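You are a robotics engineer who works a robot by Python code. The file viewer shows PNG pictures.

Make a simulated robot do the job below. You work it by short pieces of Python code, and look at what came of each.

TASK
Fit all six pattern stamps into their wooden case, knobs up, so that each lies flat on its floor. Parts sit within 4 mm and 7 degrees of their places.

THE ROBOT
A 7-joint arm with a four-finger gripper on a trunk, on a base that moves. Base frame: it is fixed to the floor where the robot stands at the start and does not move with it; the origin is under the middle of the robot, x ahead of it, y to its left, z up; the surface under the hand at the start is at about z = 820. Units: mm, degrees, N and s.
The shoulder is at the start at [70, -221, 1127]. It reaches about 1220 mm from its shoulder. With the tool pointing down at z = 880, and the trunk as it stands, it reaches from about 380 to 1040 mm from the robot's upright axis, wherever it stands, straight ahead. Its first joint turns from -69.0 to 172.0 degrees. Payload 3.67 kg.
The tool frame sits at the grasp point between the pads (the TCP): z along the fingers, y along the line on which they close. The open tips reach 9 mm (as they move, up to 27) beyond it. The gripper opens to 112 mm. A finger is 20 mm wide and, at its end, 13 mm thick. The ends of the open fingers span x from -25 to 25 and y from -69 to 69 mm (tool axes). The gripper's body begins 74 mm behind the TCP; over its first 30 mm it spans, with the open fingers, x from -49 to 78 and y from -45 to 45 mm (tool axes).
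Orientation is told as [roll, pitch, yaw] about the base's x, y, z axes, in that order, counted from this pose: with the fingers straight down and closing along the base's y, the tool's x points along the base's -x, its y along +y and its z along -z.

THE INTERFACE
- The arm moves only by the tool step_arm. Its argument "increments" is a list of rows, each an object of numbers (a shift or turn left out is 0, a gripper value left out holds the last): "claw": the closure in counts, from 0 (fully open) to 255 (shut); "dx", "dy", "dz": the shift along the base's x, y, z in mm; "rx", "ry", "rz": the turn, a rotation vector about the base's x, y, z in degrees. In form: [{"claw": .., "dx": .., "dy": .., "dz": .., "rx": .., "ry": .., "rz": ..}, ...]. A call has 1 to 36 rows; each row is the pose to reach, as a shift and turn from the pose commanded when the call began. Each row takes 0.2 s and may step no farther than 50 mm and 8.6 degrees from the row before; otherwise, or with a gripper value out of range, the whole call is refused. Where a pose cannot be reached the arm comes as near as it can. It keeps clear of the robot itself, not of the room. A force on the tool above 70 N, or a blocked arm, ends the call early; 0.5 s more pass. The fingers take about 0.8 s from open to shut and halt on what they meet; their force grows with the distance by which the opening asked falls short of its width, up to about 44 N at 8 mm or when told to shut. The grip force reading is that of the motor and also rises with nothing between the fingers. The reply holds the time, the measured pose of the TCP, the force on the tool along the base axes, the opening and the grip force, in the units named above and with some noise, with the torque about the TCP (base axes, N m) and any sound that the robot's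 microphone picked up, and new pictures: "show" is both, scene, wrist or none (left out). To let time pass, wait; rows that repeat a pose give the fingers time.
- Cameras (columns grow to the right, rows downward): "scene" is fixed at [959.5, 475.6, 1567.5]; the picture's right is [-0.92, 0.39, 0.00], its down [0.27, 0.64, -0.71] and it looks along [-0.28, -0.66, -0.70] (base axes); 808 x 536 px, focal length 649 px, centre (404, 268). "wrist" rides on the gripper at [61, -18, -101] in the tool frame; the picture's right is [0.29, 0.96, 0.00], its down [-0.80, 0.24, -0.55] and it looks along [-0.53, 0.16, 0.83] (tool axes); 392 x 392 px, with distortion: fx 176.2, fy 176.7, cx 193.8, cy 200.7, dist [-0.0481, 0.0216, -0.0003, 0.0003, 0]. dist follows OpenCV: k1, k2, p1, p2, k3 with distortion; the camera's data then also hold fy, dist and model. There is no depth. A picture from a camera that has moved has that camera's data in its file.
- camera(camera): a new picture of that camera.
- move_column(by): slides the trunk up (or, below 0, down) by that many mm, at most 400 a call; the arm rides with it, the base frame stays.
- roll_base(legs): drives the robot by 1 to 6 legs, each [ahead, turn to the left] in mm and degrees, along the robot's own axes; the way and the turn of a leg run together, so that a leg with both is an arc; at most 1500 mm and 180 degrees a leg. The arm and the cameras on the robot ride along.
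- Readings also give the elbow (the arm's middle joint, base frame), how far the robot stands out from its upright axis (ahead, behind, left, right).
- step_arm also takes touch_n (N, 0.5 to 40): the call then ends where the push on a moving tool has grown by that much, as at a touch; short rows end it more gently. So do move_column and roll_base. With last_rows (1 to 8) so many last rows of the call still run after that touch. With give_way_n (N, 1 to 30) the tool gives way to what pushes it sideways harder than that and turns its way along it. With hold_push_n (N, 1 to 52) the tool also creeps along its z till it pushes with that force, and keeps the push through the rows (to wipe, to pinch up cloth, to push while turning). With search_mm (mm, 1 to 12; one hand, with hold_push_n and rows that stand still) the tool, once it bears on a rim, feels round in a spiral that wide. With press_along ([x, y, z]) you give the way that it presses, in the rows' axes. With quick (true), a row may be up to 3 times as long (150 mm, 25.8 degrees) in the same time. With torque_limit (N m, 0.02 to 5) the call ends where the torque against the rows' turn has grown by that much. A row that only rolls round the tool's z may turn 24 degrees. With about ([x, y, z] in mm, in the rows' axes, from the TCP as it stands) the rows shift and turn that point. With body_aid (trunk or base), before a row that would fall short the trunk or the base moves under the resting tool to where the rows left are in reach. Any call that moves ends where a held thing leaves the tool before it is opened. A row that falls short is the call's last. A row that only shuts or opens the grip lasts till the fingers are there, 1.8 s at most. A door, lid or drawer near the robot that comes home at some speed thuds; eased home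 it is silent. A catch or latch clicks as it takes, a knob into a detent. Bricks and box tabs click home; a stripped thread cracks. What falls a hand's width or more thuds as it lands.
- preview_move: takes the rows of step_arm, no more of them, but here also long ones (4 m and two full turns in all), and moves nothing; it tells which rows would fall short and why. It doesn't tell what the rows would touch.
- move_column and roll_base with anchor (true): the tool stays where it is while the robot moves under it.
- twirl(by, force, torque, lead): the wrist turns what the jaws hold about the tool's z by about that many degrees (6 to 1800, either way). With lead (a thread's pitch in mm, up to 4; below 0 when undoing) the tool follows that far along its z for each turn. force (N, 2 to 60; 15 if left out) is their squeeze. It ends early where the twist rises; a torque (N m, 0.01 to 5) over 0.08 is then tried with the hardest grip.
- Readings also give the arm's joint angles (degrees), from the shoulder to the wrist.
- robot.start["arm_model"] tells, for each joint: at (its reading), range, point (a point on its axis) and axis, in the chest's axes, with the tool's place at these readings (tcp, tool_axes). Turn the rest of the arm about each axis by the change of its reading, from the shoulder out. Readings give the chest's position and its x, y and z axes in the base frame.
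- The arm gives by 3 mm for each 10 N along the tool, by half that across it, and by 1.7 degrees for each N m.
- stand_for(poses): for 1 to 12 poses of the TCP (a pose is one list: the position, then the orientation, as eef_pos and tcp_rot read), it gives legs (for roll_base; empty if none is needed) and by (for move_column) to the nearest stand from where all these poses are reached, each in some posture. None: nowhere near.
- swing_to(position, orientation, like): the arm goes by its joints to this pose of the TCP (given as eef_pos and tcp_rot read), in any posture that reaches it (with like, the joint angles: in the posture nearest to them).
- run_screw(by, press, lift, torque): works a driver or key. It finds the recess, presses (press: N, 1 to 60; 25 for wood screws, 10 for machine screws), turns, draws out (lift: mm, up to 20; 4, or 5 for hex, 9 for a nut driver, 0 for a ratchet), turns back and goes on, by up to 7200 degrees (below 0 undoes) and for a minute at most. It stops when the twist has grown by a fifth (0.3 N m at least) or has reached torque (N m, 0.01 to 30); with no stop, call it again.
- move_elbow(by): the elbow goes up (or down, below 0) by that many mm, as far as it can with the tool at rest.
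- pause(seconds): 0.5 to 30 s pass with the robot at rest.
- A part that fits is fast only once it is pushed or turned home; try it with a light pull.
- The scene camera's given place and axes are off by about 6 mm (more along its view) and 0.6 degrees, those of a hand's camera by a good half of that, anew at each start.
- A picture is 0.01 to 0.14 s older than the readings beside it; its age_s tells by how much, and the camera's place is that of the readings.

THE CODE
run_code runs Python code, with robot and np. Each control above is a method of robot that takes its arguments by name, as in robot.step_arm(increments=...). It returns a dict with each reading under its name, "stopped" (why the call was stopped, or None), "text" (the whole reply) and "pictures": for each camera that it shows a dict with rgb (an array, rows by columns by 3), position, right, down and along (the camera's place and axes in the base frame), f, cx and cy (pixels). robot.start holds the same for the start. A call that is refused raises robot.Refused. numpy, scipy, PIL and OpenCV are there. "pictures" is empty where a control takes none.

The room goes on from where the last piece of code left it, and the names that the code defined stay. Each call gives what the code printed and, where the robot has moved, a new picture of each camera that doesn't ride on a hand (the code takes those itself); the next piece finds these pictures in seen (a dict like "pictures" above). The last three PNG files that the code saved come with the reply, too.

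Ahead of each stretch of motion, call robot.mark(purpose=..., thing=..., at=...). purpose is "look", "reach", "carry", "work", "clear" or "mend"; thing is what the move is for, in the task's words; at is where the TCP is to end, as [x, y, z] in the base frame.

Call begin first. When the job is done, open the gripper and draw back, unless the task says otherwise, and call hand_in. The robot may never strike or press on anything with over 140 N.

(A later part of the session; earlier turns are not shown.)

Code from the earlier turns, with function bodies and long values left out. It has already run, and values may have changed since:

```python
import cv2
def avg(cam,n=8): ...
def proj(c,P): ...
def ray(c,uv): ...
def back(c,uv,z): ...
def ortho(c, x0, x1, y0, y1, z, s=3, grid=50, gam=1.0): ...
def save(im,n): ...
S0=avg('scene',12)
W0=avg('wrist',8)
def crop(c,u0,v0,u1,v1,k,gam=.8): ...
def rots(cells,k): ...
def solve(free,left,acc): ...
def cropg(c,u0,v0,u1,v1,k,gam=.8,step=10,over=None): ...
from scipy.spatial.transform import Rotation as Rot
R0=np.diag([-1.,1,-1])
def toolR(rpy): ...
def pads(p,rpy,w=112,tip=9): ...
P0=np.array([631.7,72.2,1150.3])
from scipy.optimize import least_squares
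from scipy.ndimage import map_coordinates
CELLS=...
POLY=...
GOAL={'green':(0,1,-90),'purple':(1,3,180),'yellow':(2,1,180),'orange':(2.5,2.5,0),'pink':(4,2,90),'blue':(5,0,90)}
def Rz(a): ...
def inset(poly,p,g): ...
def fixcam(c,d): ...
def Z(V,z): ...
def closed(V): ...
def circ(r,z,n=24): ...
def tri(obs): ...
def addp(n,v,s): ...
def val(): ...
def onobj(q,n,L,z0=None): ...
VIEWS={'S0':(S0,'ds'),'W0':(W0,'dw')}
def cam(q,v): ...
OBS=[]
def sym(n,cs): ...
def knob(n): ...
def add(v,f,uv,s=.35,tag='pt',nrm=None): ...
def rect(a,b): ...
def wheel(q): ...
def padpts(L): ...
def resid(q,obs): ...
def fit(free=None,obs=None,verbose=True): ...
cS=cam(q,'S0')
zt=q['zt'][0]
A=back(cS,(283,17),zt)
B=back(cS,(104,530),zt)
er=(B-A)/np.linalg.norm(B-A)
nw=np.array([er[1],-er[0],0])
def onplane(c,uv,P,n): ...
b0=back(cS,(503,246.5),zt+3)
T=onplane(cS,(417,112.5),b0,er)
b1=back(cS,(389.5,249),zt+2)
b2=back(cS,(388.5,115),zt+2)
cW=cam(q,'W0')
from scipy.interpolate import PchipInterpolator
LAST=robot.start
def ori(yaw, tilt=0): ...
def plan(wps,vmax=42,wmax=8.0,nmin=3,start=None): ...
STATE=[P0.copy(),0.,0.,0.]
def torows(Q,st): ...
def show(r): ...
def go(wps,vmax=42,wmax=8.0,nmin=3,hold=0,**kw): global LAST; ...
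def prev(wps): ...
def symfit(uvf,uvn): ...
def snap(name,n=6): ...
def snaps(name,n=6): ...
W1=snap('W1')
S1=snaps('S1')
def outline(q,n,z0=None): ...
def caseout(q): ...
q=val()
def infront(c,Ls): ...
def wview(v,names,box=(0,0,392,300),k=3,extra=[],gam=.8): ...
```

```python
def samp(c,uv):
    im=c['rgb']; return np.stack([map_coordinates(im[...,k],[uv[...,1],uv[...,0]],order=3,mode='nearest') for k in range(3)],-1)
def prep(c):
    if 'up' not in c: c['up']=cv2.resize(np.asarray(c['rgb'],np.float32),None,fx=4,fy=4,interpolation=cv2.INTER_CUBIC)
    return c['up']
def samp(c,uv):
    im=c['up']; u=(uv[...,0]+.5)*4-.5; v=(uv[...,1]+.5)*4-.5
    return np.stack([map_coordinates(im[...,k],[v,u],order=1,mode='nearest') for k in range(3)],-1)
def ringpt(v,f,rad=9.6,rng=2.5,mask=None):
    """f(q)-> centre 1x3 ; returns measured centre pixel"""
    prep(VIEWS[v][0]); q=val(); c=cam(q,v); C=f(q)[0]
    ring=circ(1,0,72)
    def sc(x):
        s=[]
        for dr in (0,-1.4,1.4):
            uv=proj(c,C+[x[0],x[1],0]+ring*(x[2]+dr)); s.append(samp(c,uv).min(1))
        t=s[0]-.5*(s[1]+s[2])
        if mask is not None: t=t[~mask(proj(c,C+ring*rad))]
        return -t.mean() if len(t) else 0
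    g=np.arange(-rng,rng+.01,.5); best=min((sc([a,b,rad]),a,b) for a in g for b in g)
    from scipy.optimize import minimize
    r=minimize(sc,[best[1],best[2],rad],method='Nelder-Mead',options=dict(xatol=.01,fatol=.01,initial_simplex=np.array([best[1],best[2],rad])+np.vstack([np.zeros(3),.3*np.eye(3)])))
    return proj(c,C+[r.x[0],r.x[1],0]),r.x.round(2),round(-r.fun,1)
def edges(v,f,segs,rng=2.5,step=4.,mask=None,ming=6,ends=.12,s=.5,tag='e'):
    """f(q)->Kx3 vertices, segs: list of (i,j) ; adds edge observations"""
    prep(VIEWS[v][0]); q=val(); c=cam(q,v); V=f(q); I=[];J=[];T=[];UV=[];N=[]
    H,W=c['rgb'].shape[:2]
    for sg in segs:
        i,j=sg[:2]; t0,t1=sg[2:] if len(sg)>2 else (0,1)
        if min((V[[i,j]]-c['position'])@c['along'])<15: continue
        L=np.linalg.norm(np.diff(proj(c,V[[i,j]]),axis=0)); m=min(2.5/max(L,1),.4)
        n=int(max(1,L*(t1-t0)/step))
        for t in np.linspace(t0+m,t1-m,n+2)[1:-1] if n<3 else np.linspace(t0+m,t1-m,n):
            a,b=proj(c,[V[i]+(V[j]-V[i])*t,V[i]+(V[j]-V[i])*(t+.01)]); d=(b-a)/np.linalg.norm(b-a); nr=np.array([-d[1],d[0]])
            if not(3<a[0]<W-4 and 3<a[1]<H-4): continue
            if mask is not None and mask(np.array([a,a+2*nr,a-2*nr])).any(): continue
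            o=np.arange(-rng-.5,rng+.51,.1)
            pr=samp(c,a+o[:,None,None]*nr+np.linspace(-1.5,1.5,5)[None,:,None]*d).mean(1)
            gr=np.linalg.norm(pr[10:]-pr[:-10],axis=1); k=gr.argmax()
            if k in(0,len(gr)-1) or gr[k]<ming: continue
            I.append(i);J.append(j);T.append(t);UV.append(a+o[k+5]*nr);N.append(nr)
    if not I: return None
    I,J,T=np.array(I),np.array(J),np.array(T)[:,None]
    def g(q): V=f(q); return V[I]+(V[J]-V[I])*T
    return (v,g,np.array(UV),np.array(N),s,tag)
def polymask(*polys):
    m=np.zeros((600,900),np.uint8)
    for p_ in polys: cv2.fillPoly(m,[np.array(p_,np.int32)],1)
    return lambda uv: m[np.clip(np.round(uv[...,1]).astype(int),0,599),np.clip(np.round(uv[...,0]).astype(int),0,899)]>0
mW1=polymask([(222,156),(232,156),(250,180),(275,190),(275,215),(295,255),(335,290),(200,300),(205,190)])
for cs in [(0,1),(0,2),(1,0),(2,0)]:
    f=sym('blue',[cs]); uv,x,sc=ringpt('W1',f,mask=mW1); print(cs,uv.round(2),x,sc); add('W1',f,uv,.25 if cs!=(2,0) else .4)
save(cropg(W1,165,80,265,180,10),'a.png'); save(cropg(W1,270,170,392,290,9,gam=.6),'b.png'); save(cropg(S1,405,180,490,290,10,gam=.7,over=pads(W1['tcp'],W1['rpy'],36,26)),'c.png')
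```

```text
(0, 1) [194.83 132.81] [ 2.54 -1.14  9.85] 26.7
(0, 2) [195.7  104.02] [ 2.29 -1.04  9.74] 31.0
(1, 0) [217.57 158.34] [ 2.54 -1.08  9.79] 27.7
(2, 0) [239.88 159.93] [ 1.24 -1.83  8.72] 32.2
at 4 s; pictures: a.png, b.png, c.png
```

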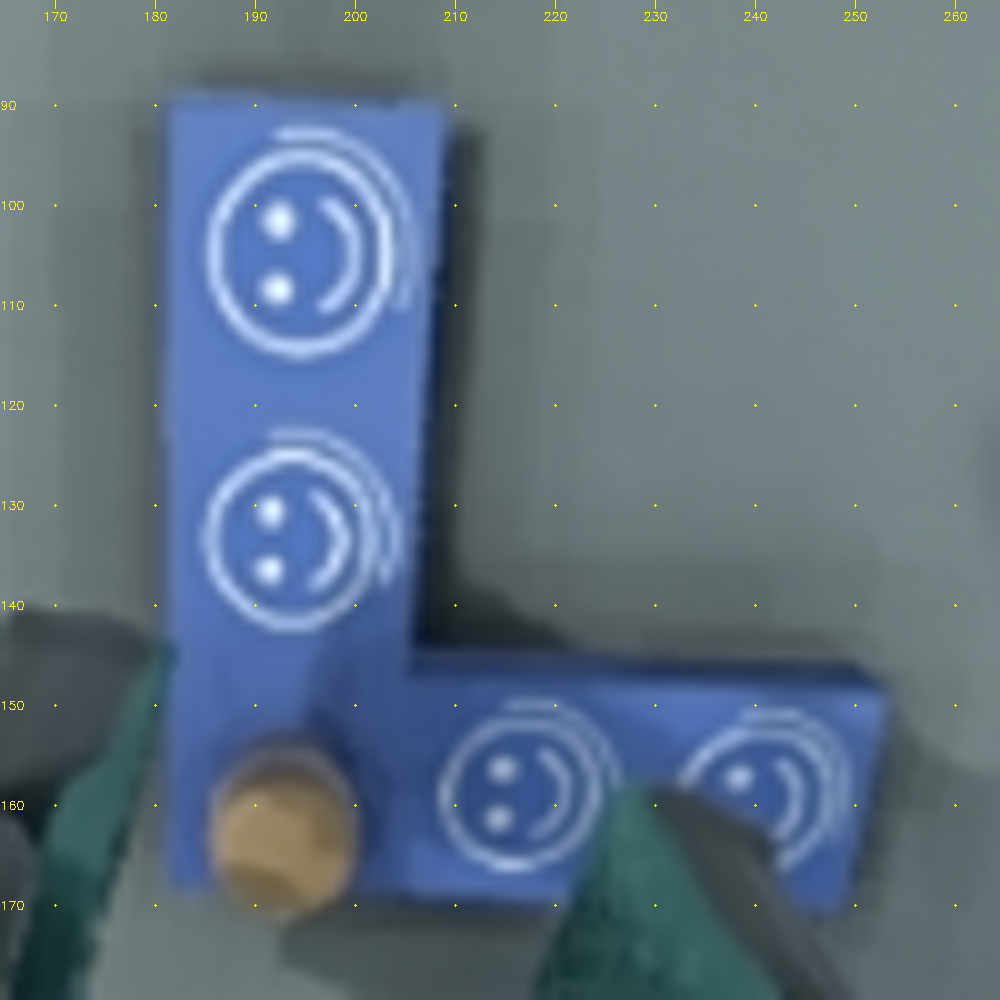

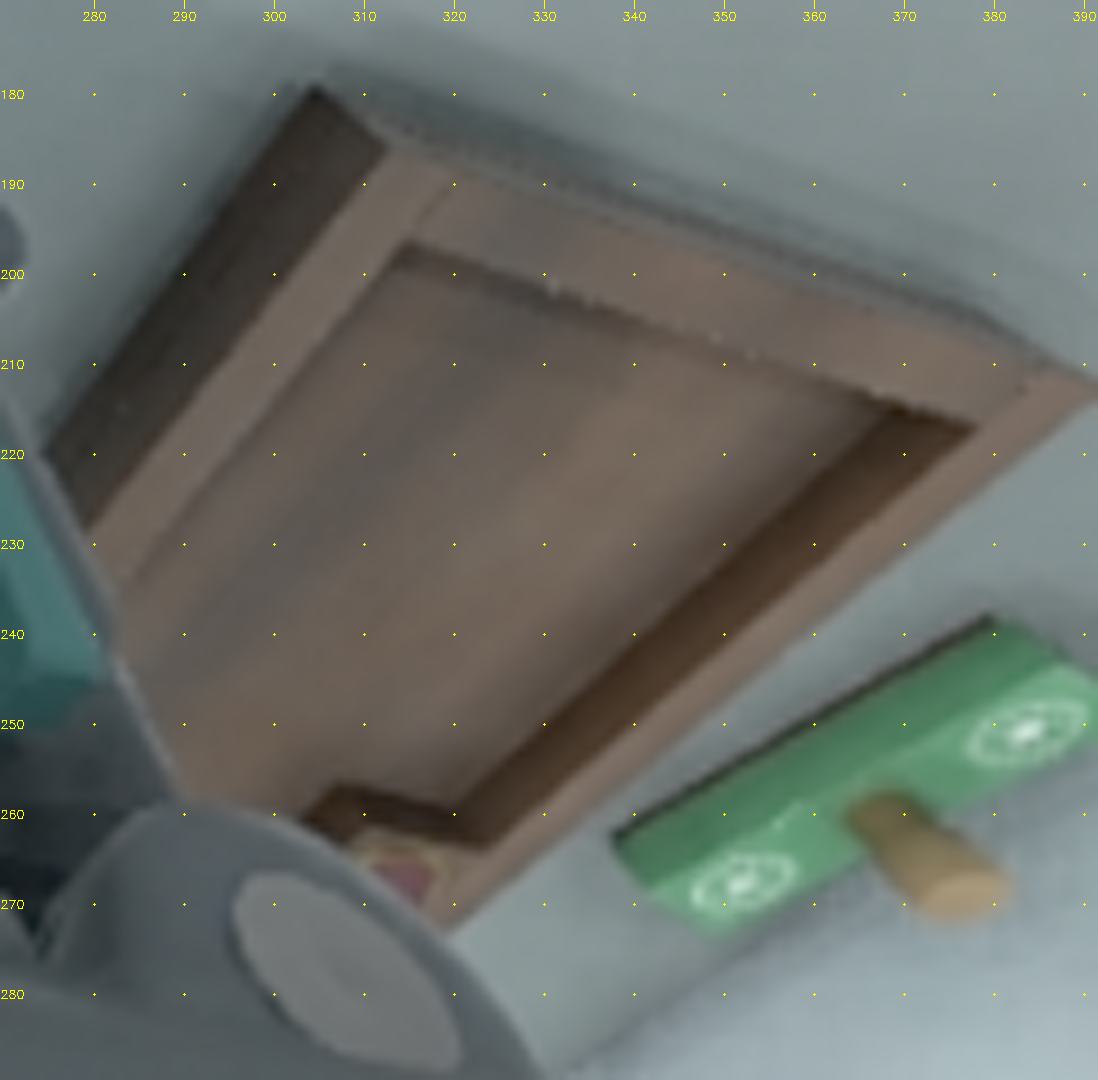

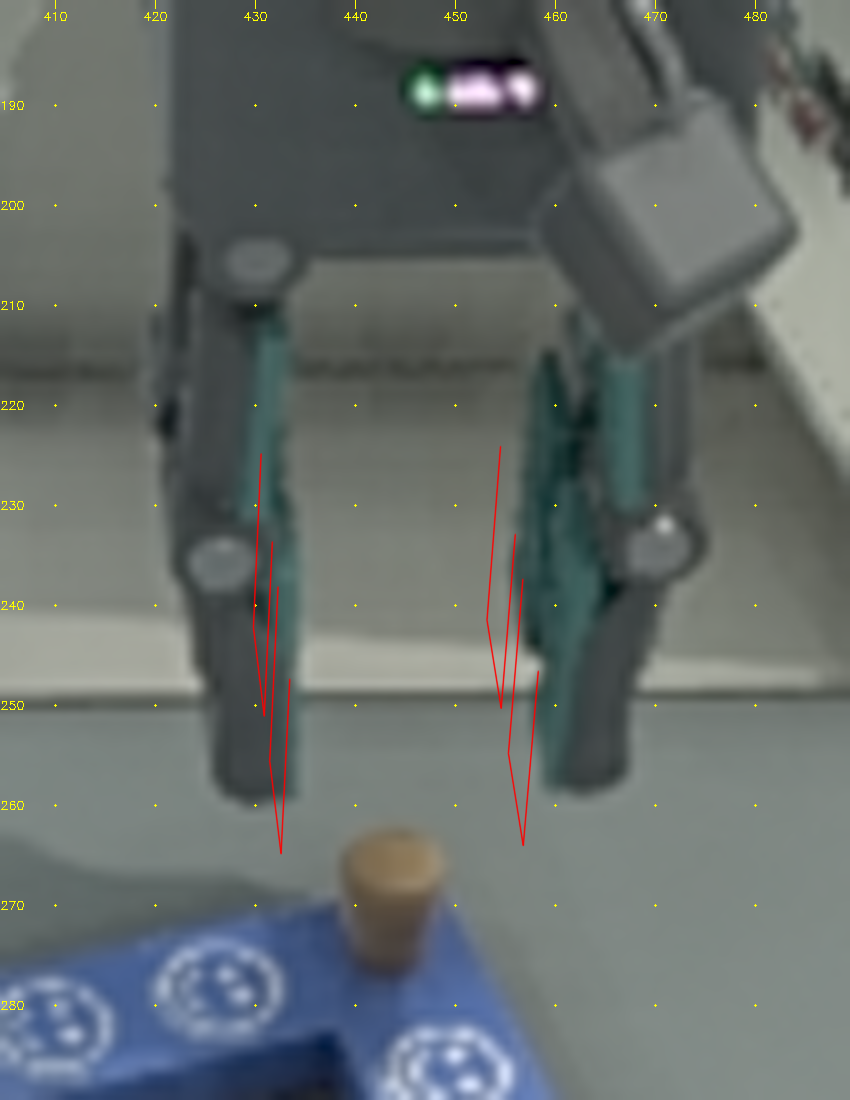

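```python
del OBS[-4:]
ps=[robot.camera(camera='wrist')['pictures']['wrist'] for i in range(4)]
for p_ in ps: print(p_['position'],p_['along'],p_['right'])
print(W1['position'],W1['along'])
add('W1',sym('blue',[(0,2),(0,1),(1,0)]),[(194.6,104.7),(193.7,133.5),(216.7,158.8)],.3); add('W1',knob('blue'),(192.8,163.3),.4)
add('W1',sym('green',[(1,0),(-1,0)]),[(383.5,250.8),(351.9,267.8)],.4); add('W1',knob('green'),(376.7,269.2),.5)
add('W1',lambda q:np.vstack([onobj(q,'case',Z(rect(*(q['ci']+q['cw'][0])),q['ch'][0]))[2],onobj(q,'case',Z(rect(*(q['ci']+q['cw'][0])),0))[2],onobj(q,'case',Z(rect(*q['ci']),q['ch'][0]))[[2,1]]]),[(312.6,186.2),(304.5,179.2),(314.5,196.3),(378.2,217.3)],.5)
addp('pad36',[18,26],[1.5,2])
def padf(c,key,L): return lambda q: np.array([(x,s*q[key][0],q[key][1]) for x,s in L])@toolR(c['rpy']).T+c['tcp']
add('W1',padf(W1,'pad36',[(25,1),(25,-1)]),[(226.7,158.2),(182,144.5)],1.,'pad')
add('S1',padf(W1,'pad36',[(25,1),(25,-1)]),[(434.2,259.2),(459.1,258.5)],.6,'pad')
r=fit(verbose=False)
def pverts(n): 
    def f(q):
        V=inset(POLY[n],q['p'][0],q['g'][0]); return onobj(q,n,np.vstack([Z(V,q['h'][0]),Z(V,0)]))
    return f
def ring_segs(n,o=0): return [(o+i,o+(i+1)%n) for i in range(n)]
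def cverts(q):
    a,b=q['ci'];p=q['p'][0];bx,by=q['cb']
    blk=np.array([(-2*p+bx,-b),(-2*p+bx,-p-by),(-p-bx,-p-by),(-p-bx,-b)])
    return onobj(q,'case',np.vstack([Z(rect(a,b),q['ch'][0]),Z(rect(a+q['cw'][0],b+q['cw'][0]),q['ch'][0]),Z(rect(a,b),q['cf'][0]),Z(rect(a+q['cw'][0],b+q['cw'][0]),0),Z(blk,q['ch'][0]),Z(blk,q['cf'][0])]))
# case vertex ids: 0-3 inner top, 4-7 outer top, 8-11 floor, 12-15 outer bottom, 16-19 block top, 20-23 block foot ; corners (-,-),(+,-),(+,+),(-,+)
def setobs(o):
    if o is None: return
    OBS[:]=[x for x in OBS if not(x[0]==o[0] and x[5]==o[5])]+[o]
mk=polymask([(183,153),(202,153),(202,174),(183,174)],[(222,156),(232,156),(250,180),(200,190)],[(150,140),(184,142),(180,170),(150,170)])
mc=polymask([(200,190),(272,212),(291,257),(305,259),(322,274),(335,300),(200,300)])
for it in range(2):
    setobs(edges('W1',pverts('blue'),ring_segs(6),mask=mk,rng=1.8,tag='blue'))
    setobs(edges('W1',cverts,[(1,2),(2,3),(6,7),(4,5),(0,1),(8,9,.35,.85),(14,15),(18,19),(22,23)],mask=mc,rng=1.8,tag='case',s=.6))
    setobs(edges('S0',cverts,[(0,3),(1,2),(2,3),(4,7),(5,6),(6,7),(4,5),(8,11),(13,14),(18,19),(22,23),(0,1,.4,1)],rng=1.5,tag='case',ming=4))
    for n in CELLS:
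        kk=proj(cam(val(),'S0'),knob(n)(val()))[0]
        setobs(edges('S0',pverts(n),ring_segs(len(POLY[n])),mask=polymask(kk+[(-7,-6),(7,-6),(7,10),(-7,10)]),rng=1.3,tag=n,step=5))
    r=fit(verbose=it==1)
for o,e in zip(OBS,resid(val(),OBS)):
    if o[0]!='S0' and o[0]!='W0' or o[3] is not None: print(o[0],o[5],(e*o[4]).round(1))
save(wview('W1',['blue','case','orange','green'],(150,70,392,300),5),'a.png')
```

```text
[ 630.   -96.3 1026.7] [-0.0252 -0.5534 -0.8325] [ 0.9987 -0.0517  0.0042]
[ 630.   -96.3 1026.7] [-0.0252 -0.5534 -0.8325] [ 0.9987 -0.0517  0.0042]
[ 630.   -96.3 1026.7] [-0.0252 -0.5534 -0.8325] [ 0.9987 -0.0517  0.0042]
[ 630.   -96.3 1026.7] [-0.0252 -0.5534 -0.8325] [ 0.9987 -0.0517  0.0042]
[ 630.   -96.3 1026.7] [-0.0252 -0.5534 -0.8325]
ds [ 3.84  2.66  4.32 -0.38 -0.4  -0.37] +- [1.49 1.73 2.43 0.1  0.09 0.12]
dw [-0.53  1.18 -8.74  0.07 -0.24 -0.07] +- [0.38 0.79 1.19 0.09 0.1  0.11]
zt [823.44] +- [1.61]
h [11.75] +- [0.38]
p [27.82] +- [0.11]
g [0.41] +- [0.07]
hk [19.75] +- [0.3]
rk [7.5] +- [2.]
blue [ 624.67 -164.57   -5.1 ] +- [0.28 0.45 0.21]
pink [990.95 -68.16  82.35] +- [1.21 1.18 0.32]
yellow [945.91  30.17  57.45] +- [1.14 0.96 0.29]
orange [ 852.13 -130.43   21.01] +- [0.8  0.9  0.46]
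green [ 927.48 -368.23   54.19] +- [1.06 1.49 0.54]
purple [ 684.77 -773.78    4.23] +- [1.56 2.33 1.87]
case [ 801.33 -318.27   68.81] +- [0.75 1.03 0.15]
ci [83.7  55.84] +- [0.29 0.2 ]
cw [11.85] +- [0.14]
ch [20.73] +- [0.26]
cf [9.56] +- [0.33]
cb [ 0.47 -0.  ] +- [0.39 1.5 ]
wheel [695.75  50.93  -6.4   36.75   0.3   11.83] +- [0.5  0.34 0.22 0.15 0.68 0.6 ]
pad [56.55 10.41] +- [0.43 1.31]
pad36 [18.32 26.04] +- [0.44 1.37]
W1 pt [ 0.1  0.1 -0.  -0.2 -0.2 -0. ]
W1 pt [-0.  1.]
W1 pt [-0.4  0.  -0.1 -0.2]
W1 pt [-0.2  0.1]
W1 pt [ 0.2 -0.1 -0.3 -0.6 -0.2 -0.1  0.3 -0.3]
W1 pad [-1.1 -0.7 -1.1 -0.5]
S1 pad [ 0.2 -0.2  0.1 -0.2]
W1 blue [ 0.4  0.1  0.1  0.1  0.   1.6  0.1  0.3 -0.  -0.1 -0.   0.1  0.1  0.2  0.1  0.3  0.5 -0.2 -0.1 -0.1  1.2 -0.1  0.   0.2  0.2  0.   0.1 -0.1 -0.1
  0.1  0.1 -0.1  0.6  0.3  0.3 -0.3 -0.3  0.3  0.3  0.1  0.1  0.1 -0.1 -0.4  0.1  0.1  0.1  0.1  0.1]
W1 case [-0.2 -0.  -0.  -0.1 -0.1 -0.2  0.3  0.1 -0.1  0.  -0.2 -0.1  0.  -0.2 -0.4 -0.4  0.1  0.1 -0.1  0.   0.  -0.1 -0.2 -0.2 -0.2  0.2  0.   0.   0.
  0.   0.1  0.1  0.   0.  -0.1 -0.1  0.  -0.1 -0.  -0.1 -0.  -0.   0.1 -0.1 -0.   0.1  0.1  0.1 -0.   0.1 -0.1  0.1 -0.  -0.   0.1 -0.  -0.1  1.3
  0.2 -0.1 -0.  -0.2 -0.  -0.1 -0.  -0.  -0.1 -0.1 -0.  -0.1 -0.1  0.1 -0.1 -0.  -0.1  0.   0.  -0.1  0.   0.  -0.1  0.1  0.   0.  -0.1  0.1  0.
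 -0.   0.  -0.1  0.  -0.1  0.  -0.1  0.  -0.1  0.2 -0.  -0.   0.2  0.1  0. ]
S0 case [ 0.   0.  -0.1 -0.1 -0.2 -0.2 -0.3 -0.3 -0.2  0.2  0.2  0.4  0.3  0.3  0.2  0.2 -0.1 -0.2 -0.3  0.4 -0.1  0.5  0.5  0.3  0.3  0.1  0.  -0.1  0.1
  0.  -0.1 -0.1  0.3 -0.   0.2 -0.2 -0.   0.1 -0.2 -0.1  0.   0.2 -0.3 -0.1  0.1  0.2 -0.3  0.   0.2  0.1  0.   0.  -0.2 -0.1 -0.1 -0.3 -0.6  0.3
  0.3  0.2  0.2  0.1  0.1  0.   0.   0.1 -0.2  0.2  0.1  0.1  0.   0.  -0.1 -0.2 -0.2 -0.3 -0.2 -0.3 -0.3 -0.4 -0.4  0.1  0.2  0.1  0.1  0.   0.
 -0.1 -0.4 -0.4 -0.1  0.1  0.3 -0.1 -1.1 -0.8  0.5 -1.4  0.1 -0.8  0.5  0.3  0.   0.1  0.3  0.1 -0.  -0.1 -0.1 -0.1  0.5  0.4  0.2 -0.2  0.5 -0.2
  0.1 -0.2  0.3  0.  -0.3 -0.5 -0.2 -0.4  0.   0.1 -0.  -0.1  0.1 -0.  -0.  -0.1  0.3  0.2  0.2 -0.4 -0.4  0.3 -0.   0.2 -0.1  0.1  0.  -0.8  0.1
  0.2  0.1  0.2  0.1  0.1  0.  -0.1 -0.1 -0.2 -0.2 -0.3 -0.4 -0.4  0.   0.1  0.1  0.1 -0.4 -0.1 -0.1  0.   0.  -0.1 -0.1 -0.1 -0.1 -0.1 -0.  -0.1
 -0.1  0.  -0.1  0.  -0.2]
S0 blue [-0.3  1.2  0.1  0.2 -0.   0.3  0.5 -0.2  0.  -0.3 -0.2  0.  -0.2 -0.1  0.2 -0.   0.1  0.2 -0.3  0.2 -0.1 -0.1 -0.2 -0.2 -0.2 -0.3  0. ]
S0 pink [ 0.1 -0.2 -0.3 -0.1 -0.2  0.  -0.1  0.1 -0.2 -0.2 -0.1 -0.2 -0.2 -0.1  0.  -0.1 -0.1 -0.2 -0.6 -0.3 -0.9 -0.6 -0.7  0.1  0.   0.3  0.  -0.2  0.
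  0.  -0.1 -0.2]
S0 yellow [ 0.1 -0.1  0.1 -0.1  0.1 -0.  -0.   0.1  0.1 -0.  -0.  -0.  -0.3 -0.1 -0.2 -0.1 -0.1 -0.1 -0.2 -0.2 -0.1  0.   0.   0.   0.   0.   0.1  0.1  0.1
 -0.2 -0.1  0.   0.  -0.1  0.   0.1]
S0 orange [ 0.1 -0.1 -0.1 -0.4 -0.2  0.  -0.2 -0.1 -0.  -0.  -0.1  0.  -0.1 -0.1 -0.1 -0.2 -0.3 -0.1  0.1  0.   0.   0.1 -0.1 -0.1]
S0 green [-0.3  0.  -0.1 -0.  -0.1 -0.1 -0.1 -0.2 -0.1 -0.2 -0.1 -0.  -0.1  1.2]
S0 purple [ 0.  -0.1 -0.2 -0.1 -0.1  1.1]
at 4 s; pictures: a.png
```

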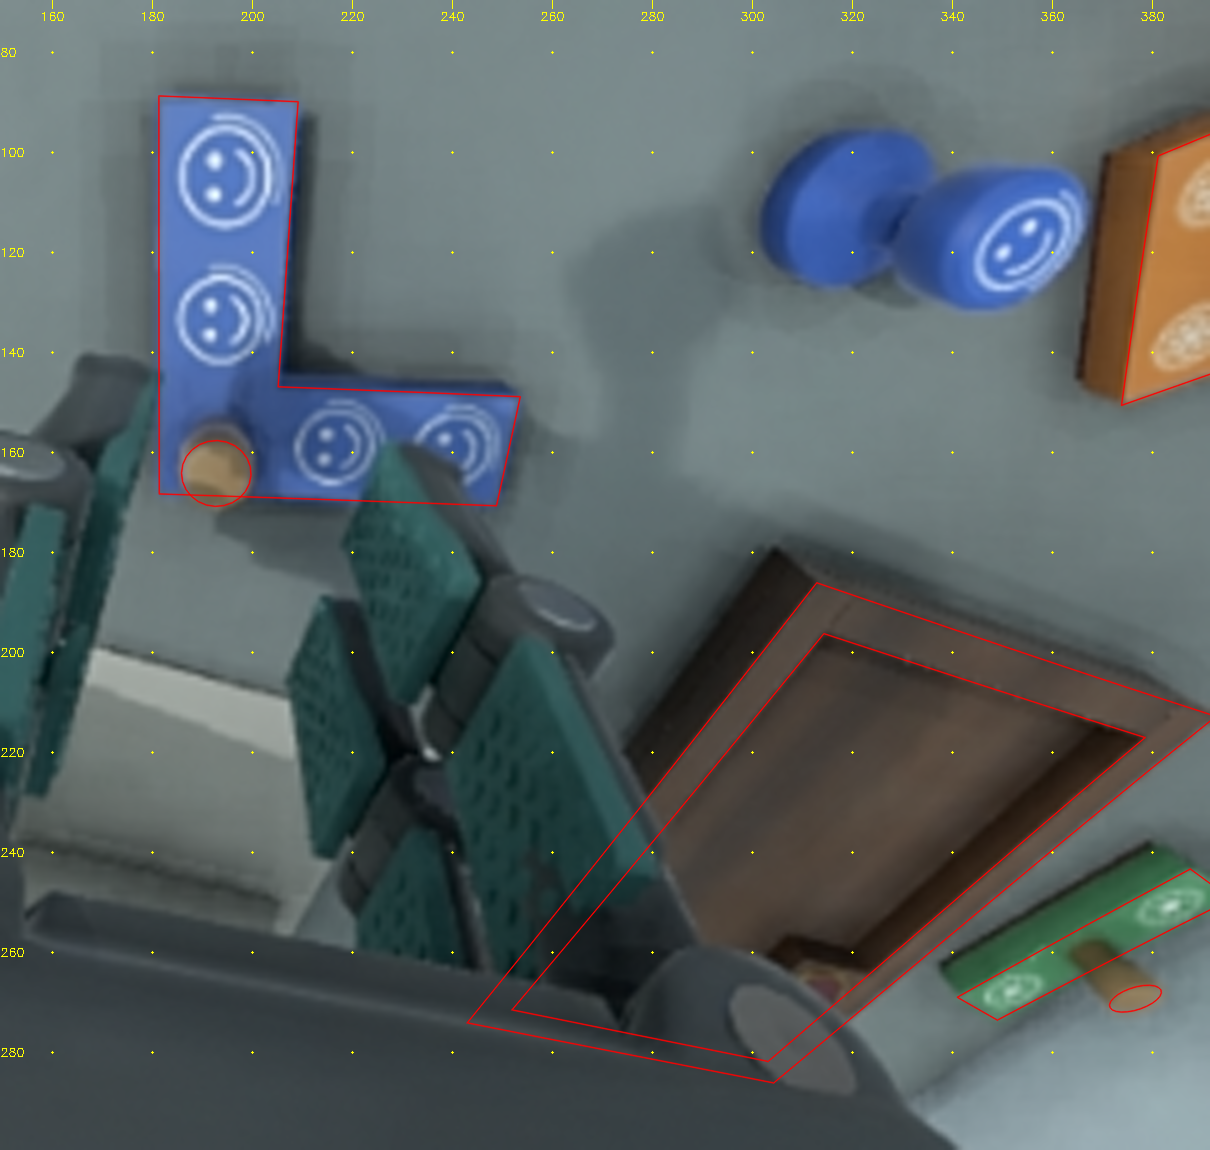

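```python
def err(): return np.array(LAST['eef_pos'])-STATE[0]
q=val(); tgt=np.r_[q['blue'][:2],865.]
r=go([(tgt-err(),-110,0,195)],vmax=22,hold=1)
W2=snap('W2'); S2=snaps('S2')
save(np.hstack([wview('W2',['blue'],(150,40,290,230),5),cropg(S2,405,210,490,305,10,gam=.7)]),'a.png')
```

```text
6 rows
t: 5.0
eef_pos: [625.6, -163.6, 864.1]
tcp_rot: [-0.1, 0.2, -110.0]
contact_force: [0.7, -0.4, -0.9]
ft_torque: [0.01, 0.01, 0.01]
width: 26.0
grasp_force: 0.0
joint angles: [143.0, -10.6, 0.2, 120.6, 21.6, -23.5, 96.7]
elbow: [407.5, -125.2, 1514.4]
joints allow a turn about the tool's z of: [20.0, -350.0]
trunk travel left (down, up): [-575.0, 265.0]
robot x, y, heading: [-1.1, -1.6, -0.0]
stands out: [688.0, 280.0, 300.0, 300.0]
chest position: [-1.3, 0.4, 1126.9]
chest axes: [[1.0, 0.0, -0.0002], [0.0, 1.0, 0.0003], [0.0002, -0.0003, 1.0]]
at 5 s; pictures: scene, a.png
```

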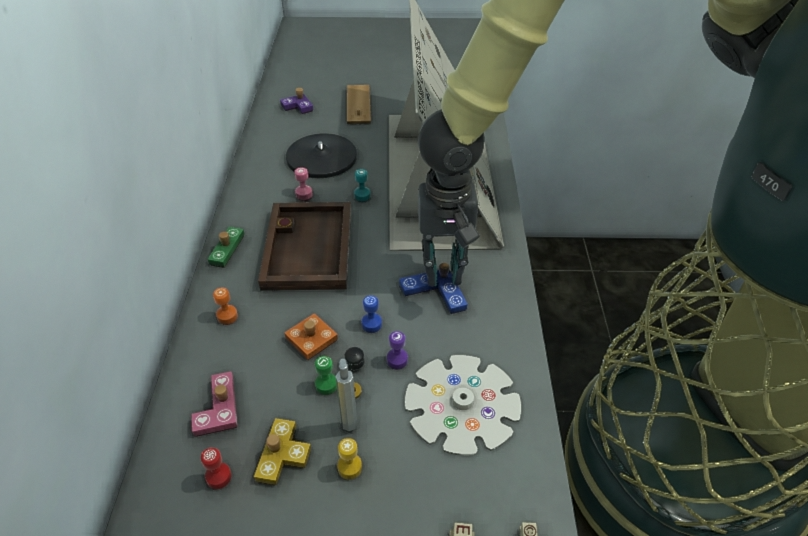

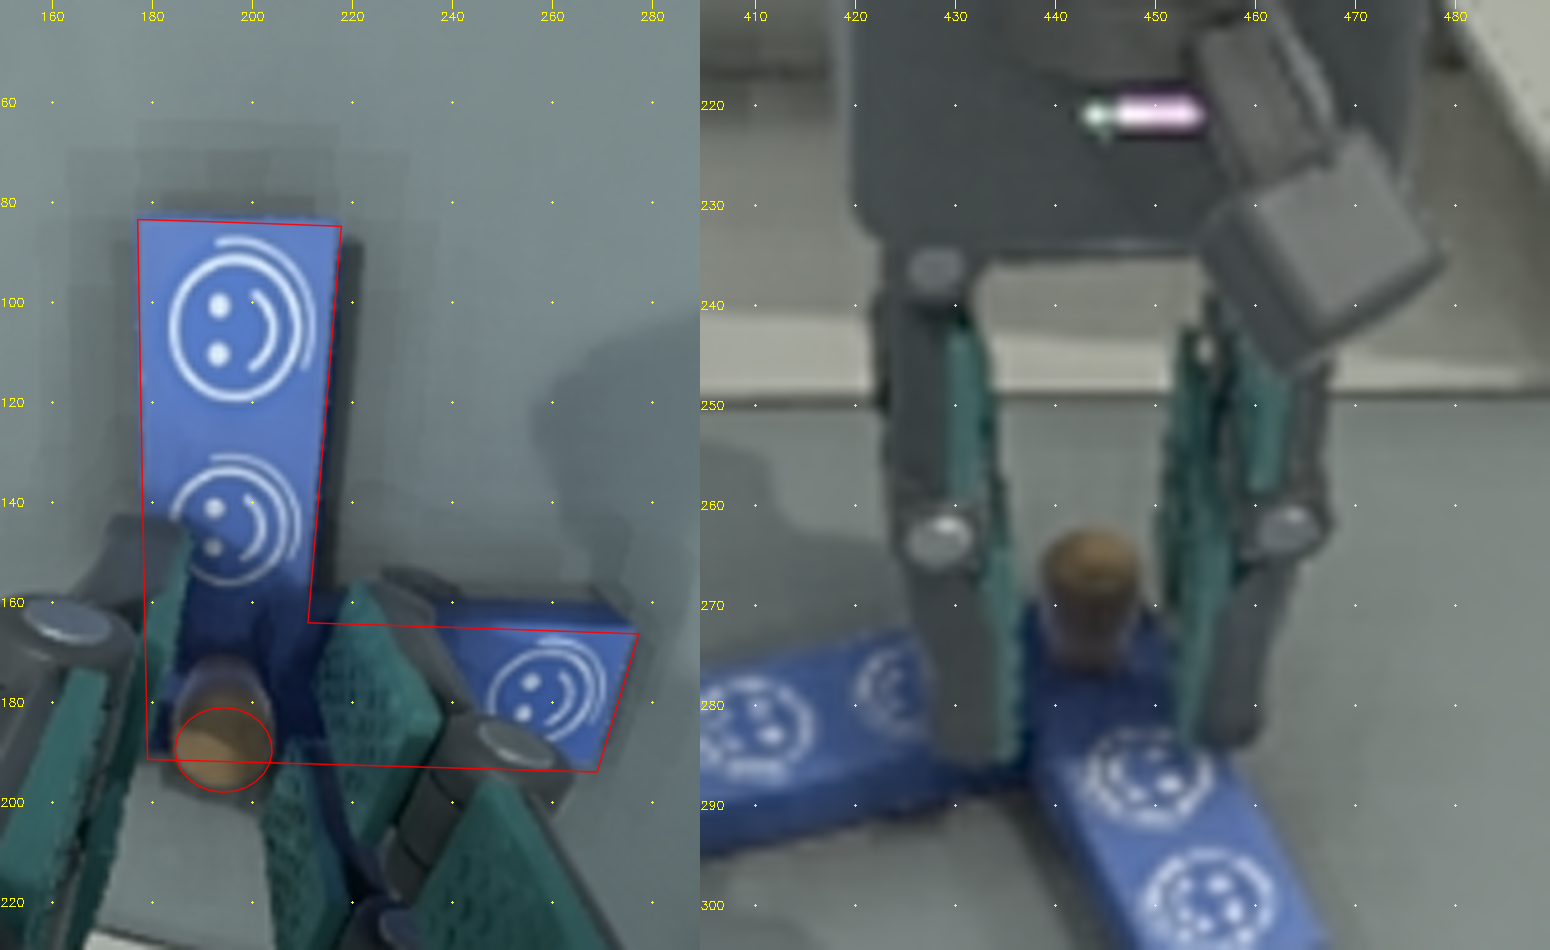

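```python
def still(claw,n=2,**kw):
    global LAST
    r=robot.step_arm(increments=[dict(claw=int(claw))]*n,**kw); LAST=r; STATE[3]=claw; print(r['text']); return r
mk=polymask([(183,168),(206,168),(206,200),(183,200)],[(210,150),(240,150),(248,182),(268,192),(268,230),(200,230)],[(150,140),(190,140),(186,200),(150,200)])
setobs(edges('W2',pverts('blue'),ring_segs(6),mask=mk,rng=2,tag='blue'))
r=still(238,2)
W3=snap('W3'); S3=snaps('S3')
save(np.hstack([wview('W3',['blue'],(150,40,290,230),5),cropg(S3,405,210,490,305,10,gam=.7)]),'a.png')
```

```text
t: 5.8
eef_pos: [626.3, -163.2, 865.1]
tcp_rot: [-0.1, 0.2, -110.0]
contact_force: [0.3, -0.5, 0.6]
mean force: [-0.28, -0.21, 0.53]
ft_torque: [0.02, -0.01, -0.01]
width: 11.7
grasp_force: 19.9
joint angles: [143.0, -10.5, 0.2, 120.7, 21.6, -23.4, 96.7]
elbow: [405.2, -126.0, 1516.5]
joints allow a turn about the tool's z of: [20.0, -350.0]
trunk travel left (down, up): [-575.0, 265.0]
robot x, y, heading: [-1.1, -1.6, -0.0]
stands out: [687.0, 280.0, 300.0, 300.0]
chest position: [-1.3, 0.6, 1126.9]
chest axes: [[1.0, 0.0, -0.0001], [0.0, 1.0, 0.0002], [0.0001, -0.0002, 1.0]]
at 6 s; pictures: scene, a.png
```

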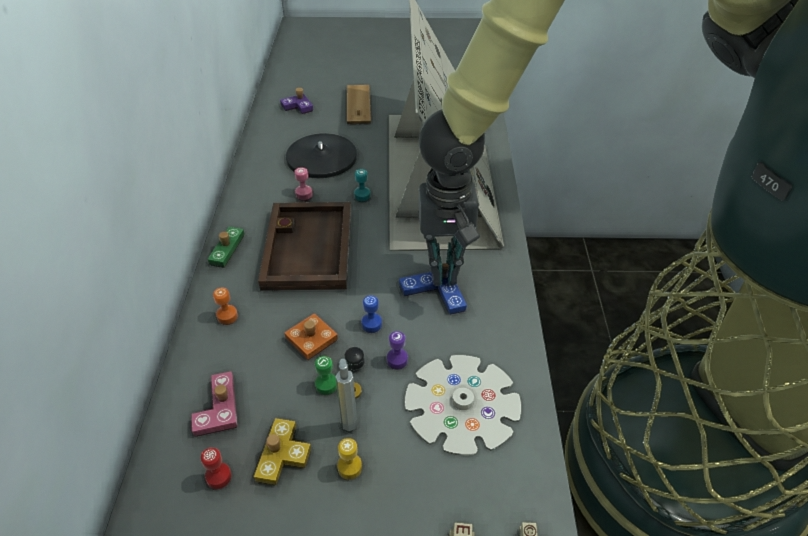

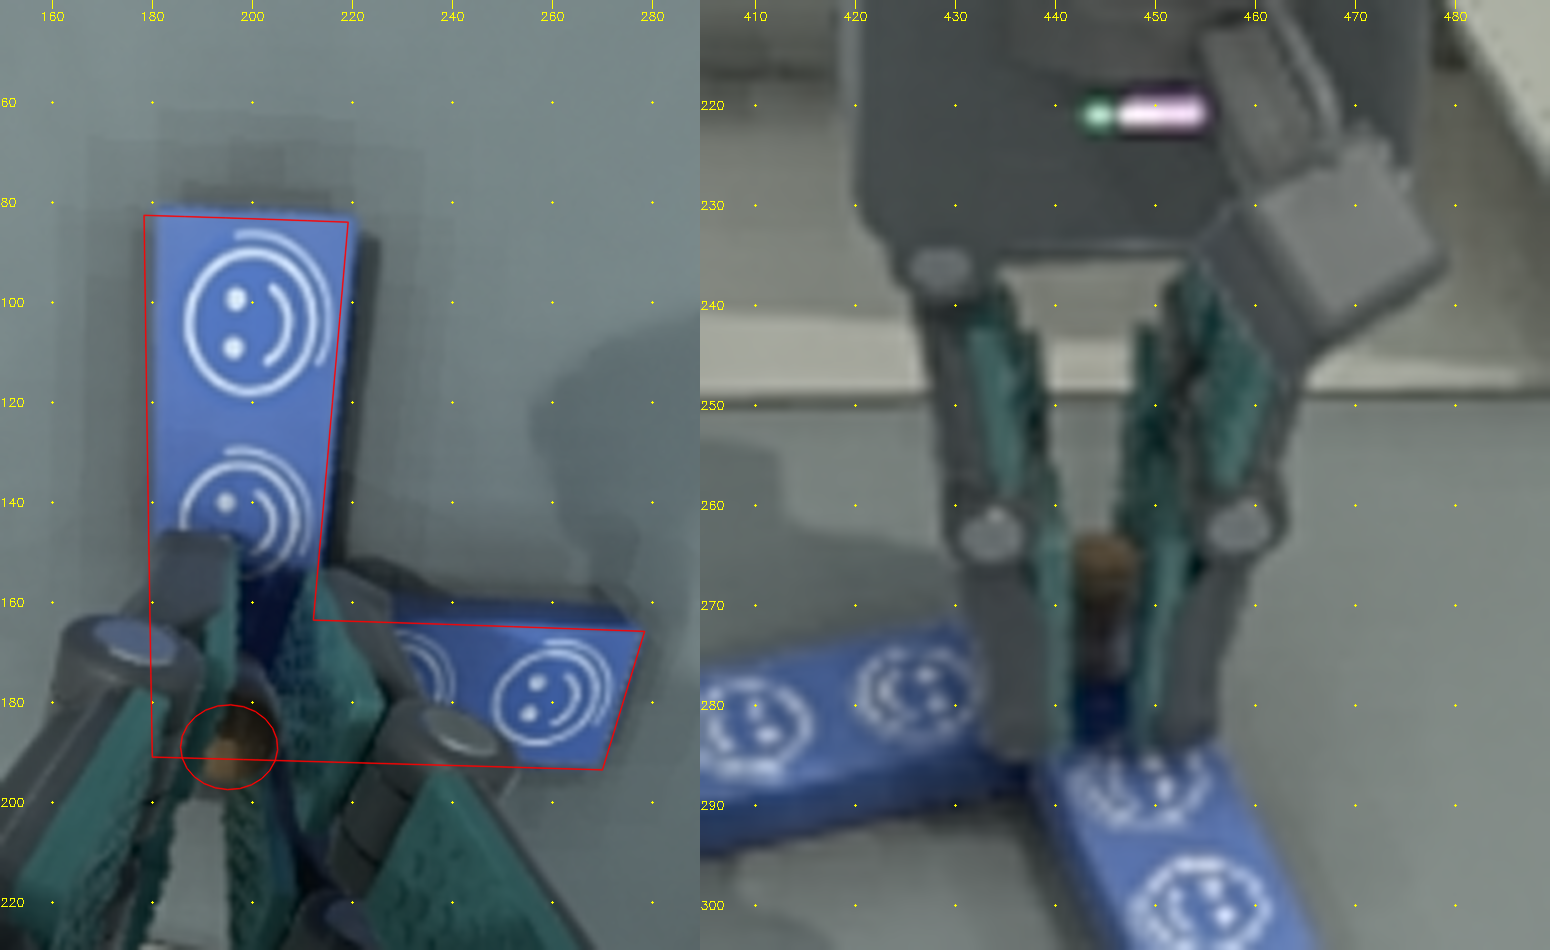

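```python
def goalpose(n,dr=0,dc=0,q=None):
    q=q or val(); r_,c_,a=GOAL[n]; p=q['p'][0]
    return onobj(q,'case',[((r_-2.5)*p+dr,(c_-1.5)*p+dc,0)])[0][:2], q['case'][2]+a
xy,th=goalpose('blue',-3,3); print(xy,th)
yaw2=-110+th-val()['blue'][2]+.6; print(yaw2)
robot.mark(purpose='carry',thing='blue pattern stamp',at=[float(xy[0]),float(xy[1]),875])
p0=STATE[0]
r=go([(p0+[2,1,28],-110,0,238),([675,-168,928],-85,0,238),([765,-200,935],-25,0,238),(np.r_[xy+[-8,6],915],yaw2-8,0,238),(np.r_[xy,893],yaw2,0,238)],hold=1)
W4=snap('W4'); S4=snaps('S4')
save(wview('W4',['case'],(0,0,392,300),3),'a.png'); save(cropg(S4,230,180,370,310,8,gam=.7),'b.png')
```

```text
[ 861.48479394 -270.22372376] 158.81290993419623
54.51216210615369
25 rows
t: 11.2
eef_pos: [863.1, -270.7, 890.9]
tcp_rot: [0.1, 0.1, 54.5]
contact_force: [-0.4, -0.7, 0.0]
ft_torque: [-0.01, 0.01, 0.01]
width: 11.7
grasp_force: 19.0
joint angles: [125.1, 22.7, 23.4, 83.6, -41.3, -53.3, -30.9]
elbow: [484.9, -407.3, 1379.6]
joints allow a turn about the tool's z of: [260.0, -150.0]
trunk travel left (down, up): [-575.0, 265.0]
robot x, y, heading: [-1.1, -1.6, -0.0]
stands out: [930.0, 280.0, 300.0, 499.0]
chest position: [0.4, -0.3, 1126.2]
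chest axes: [[1.0, 0.0, -0.0002], [0.0, 1.0, 0.0004], [0.0002, -0.0004, 1.0]]
at 11 s; pictures: scene, a.png, b.png
```

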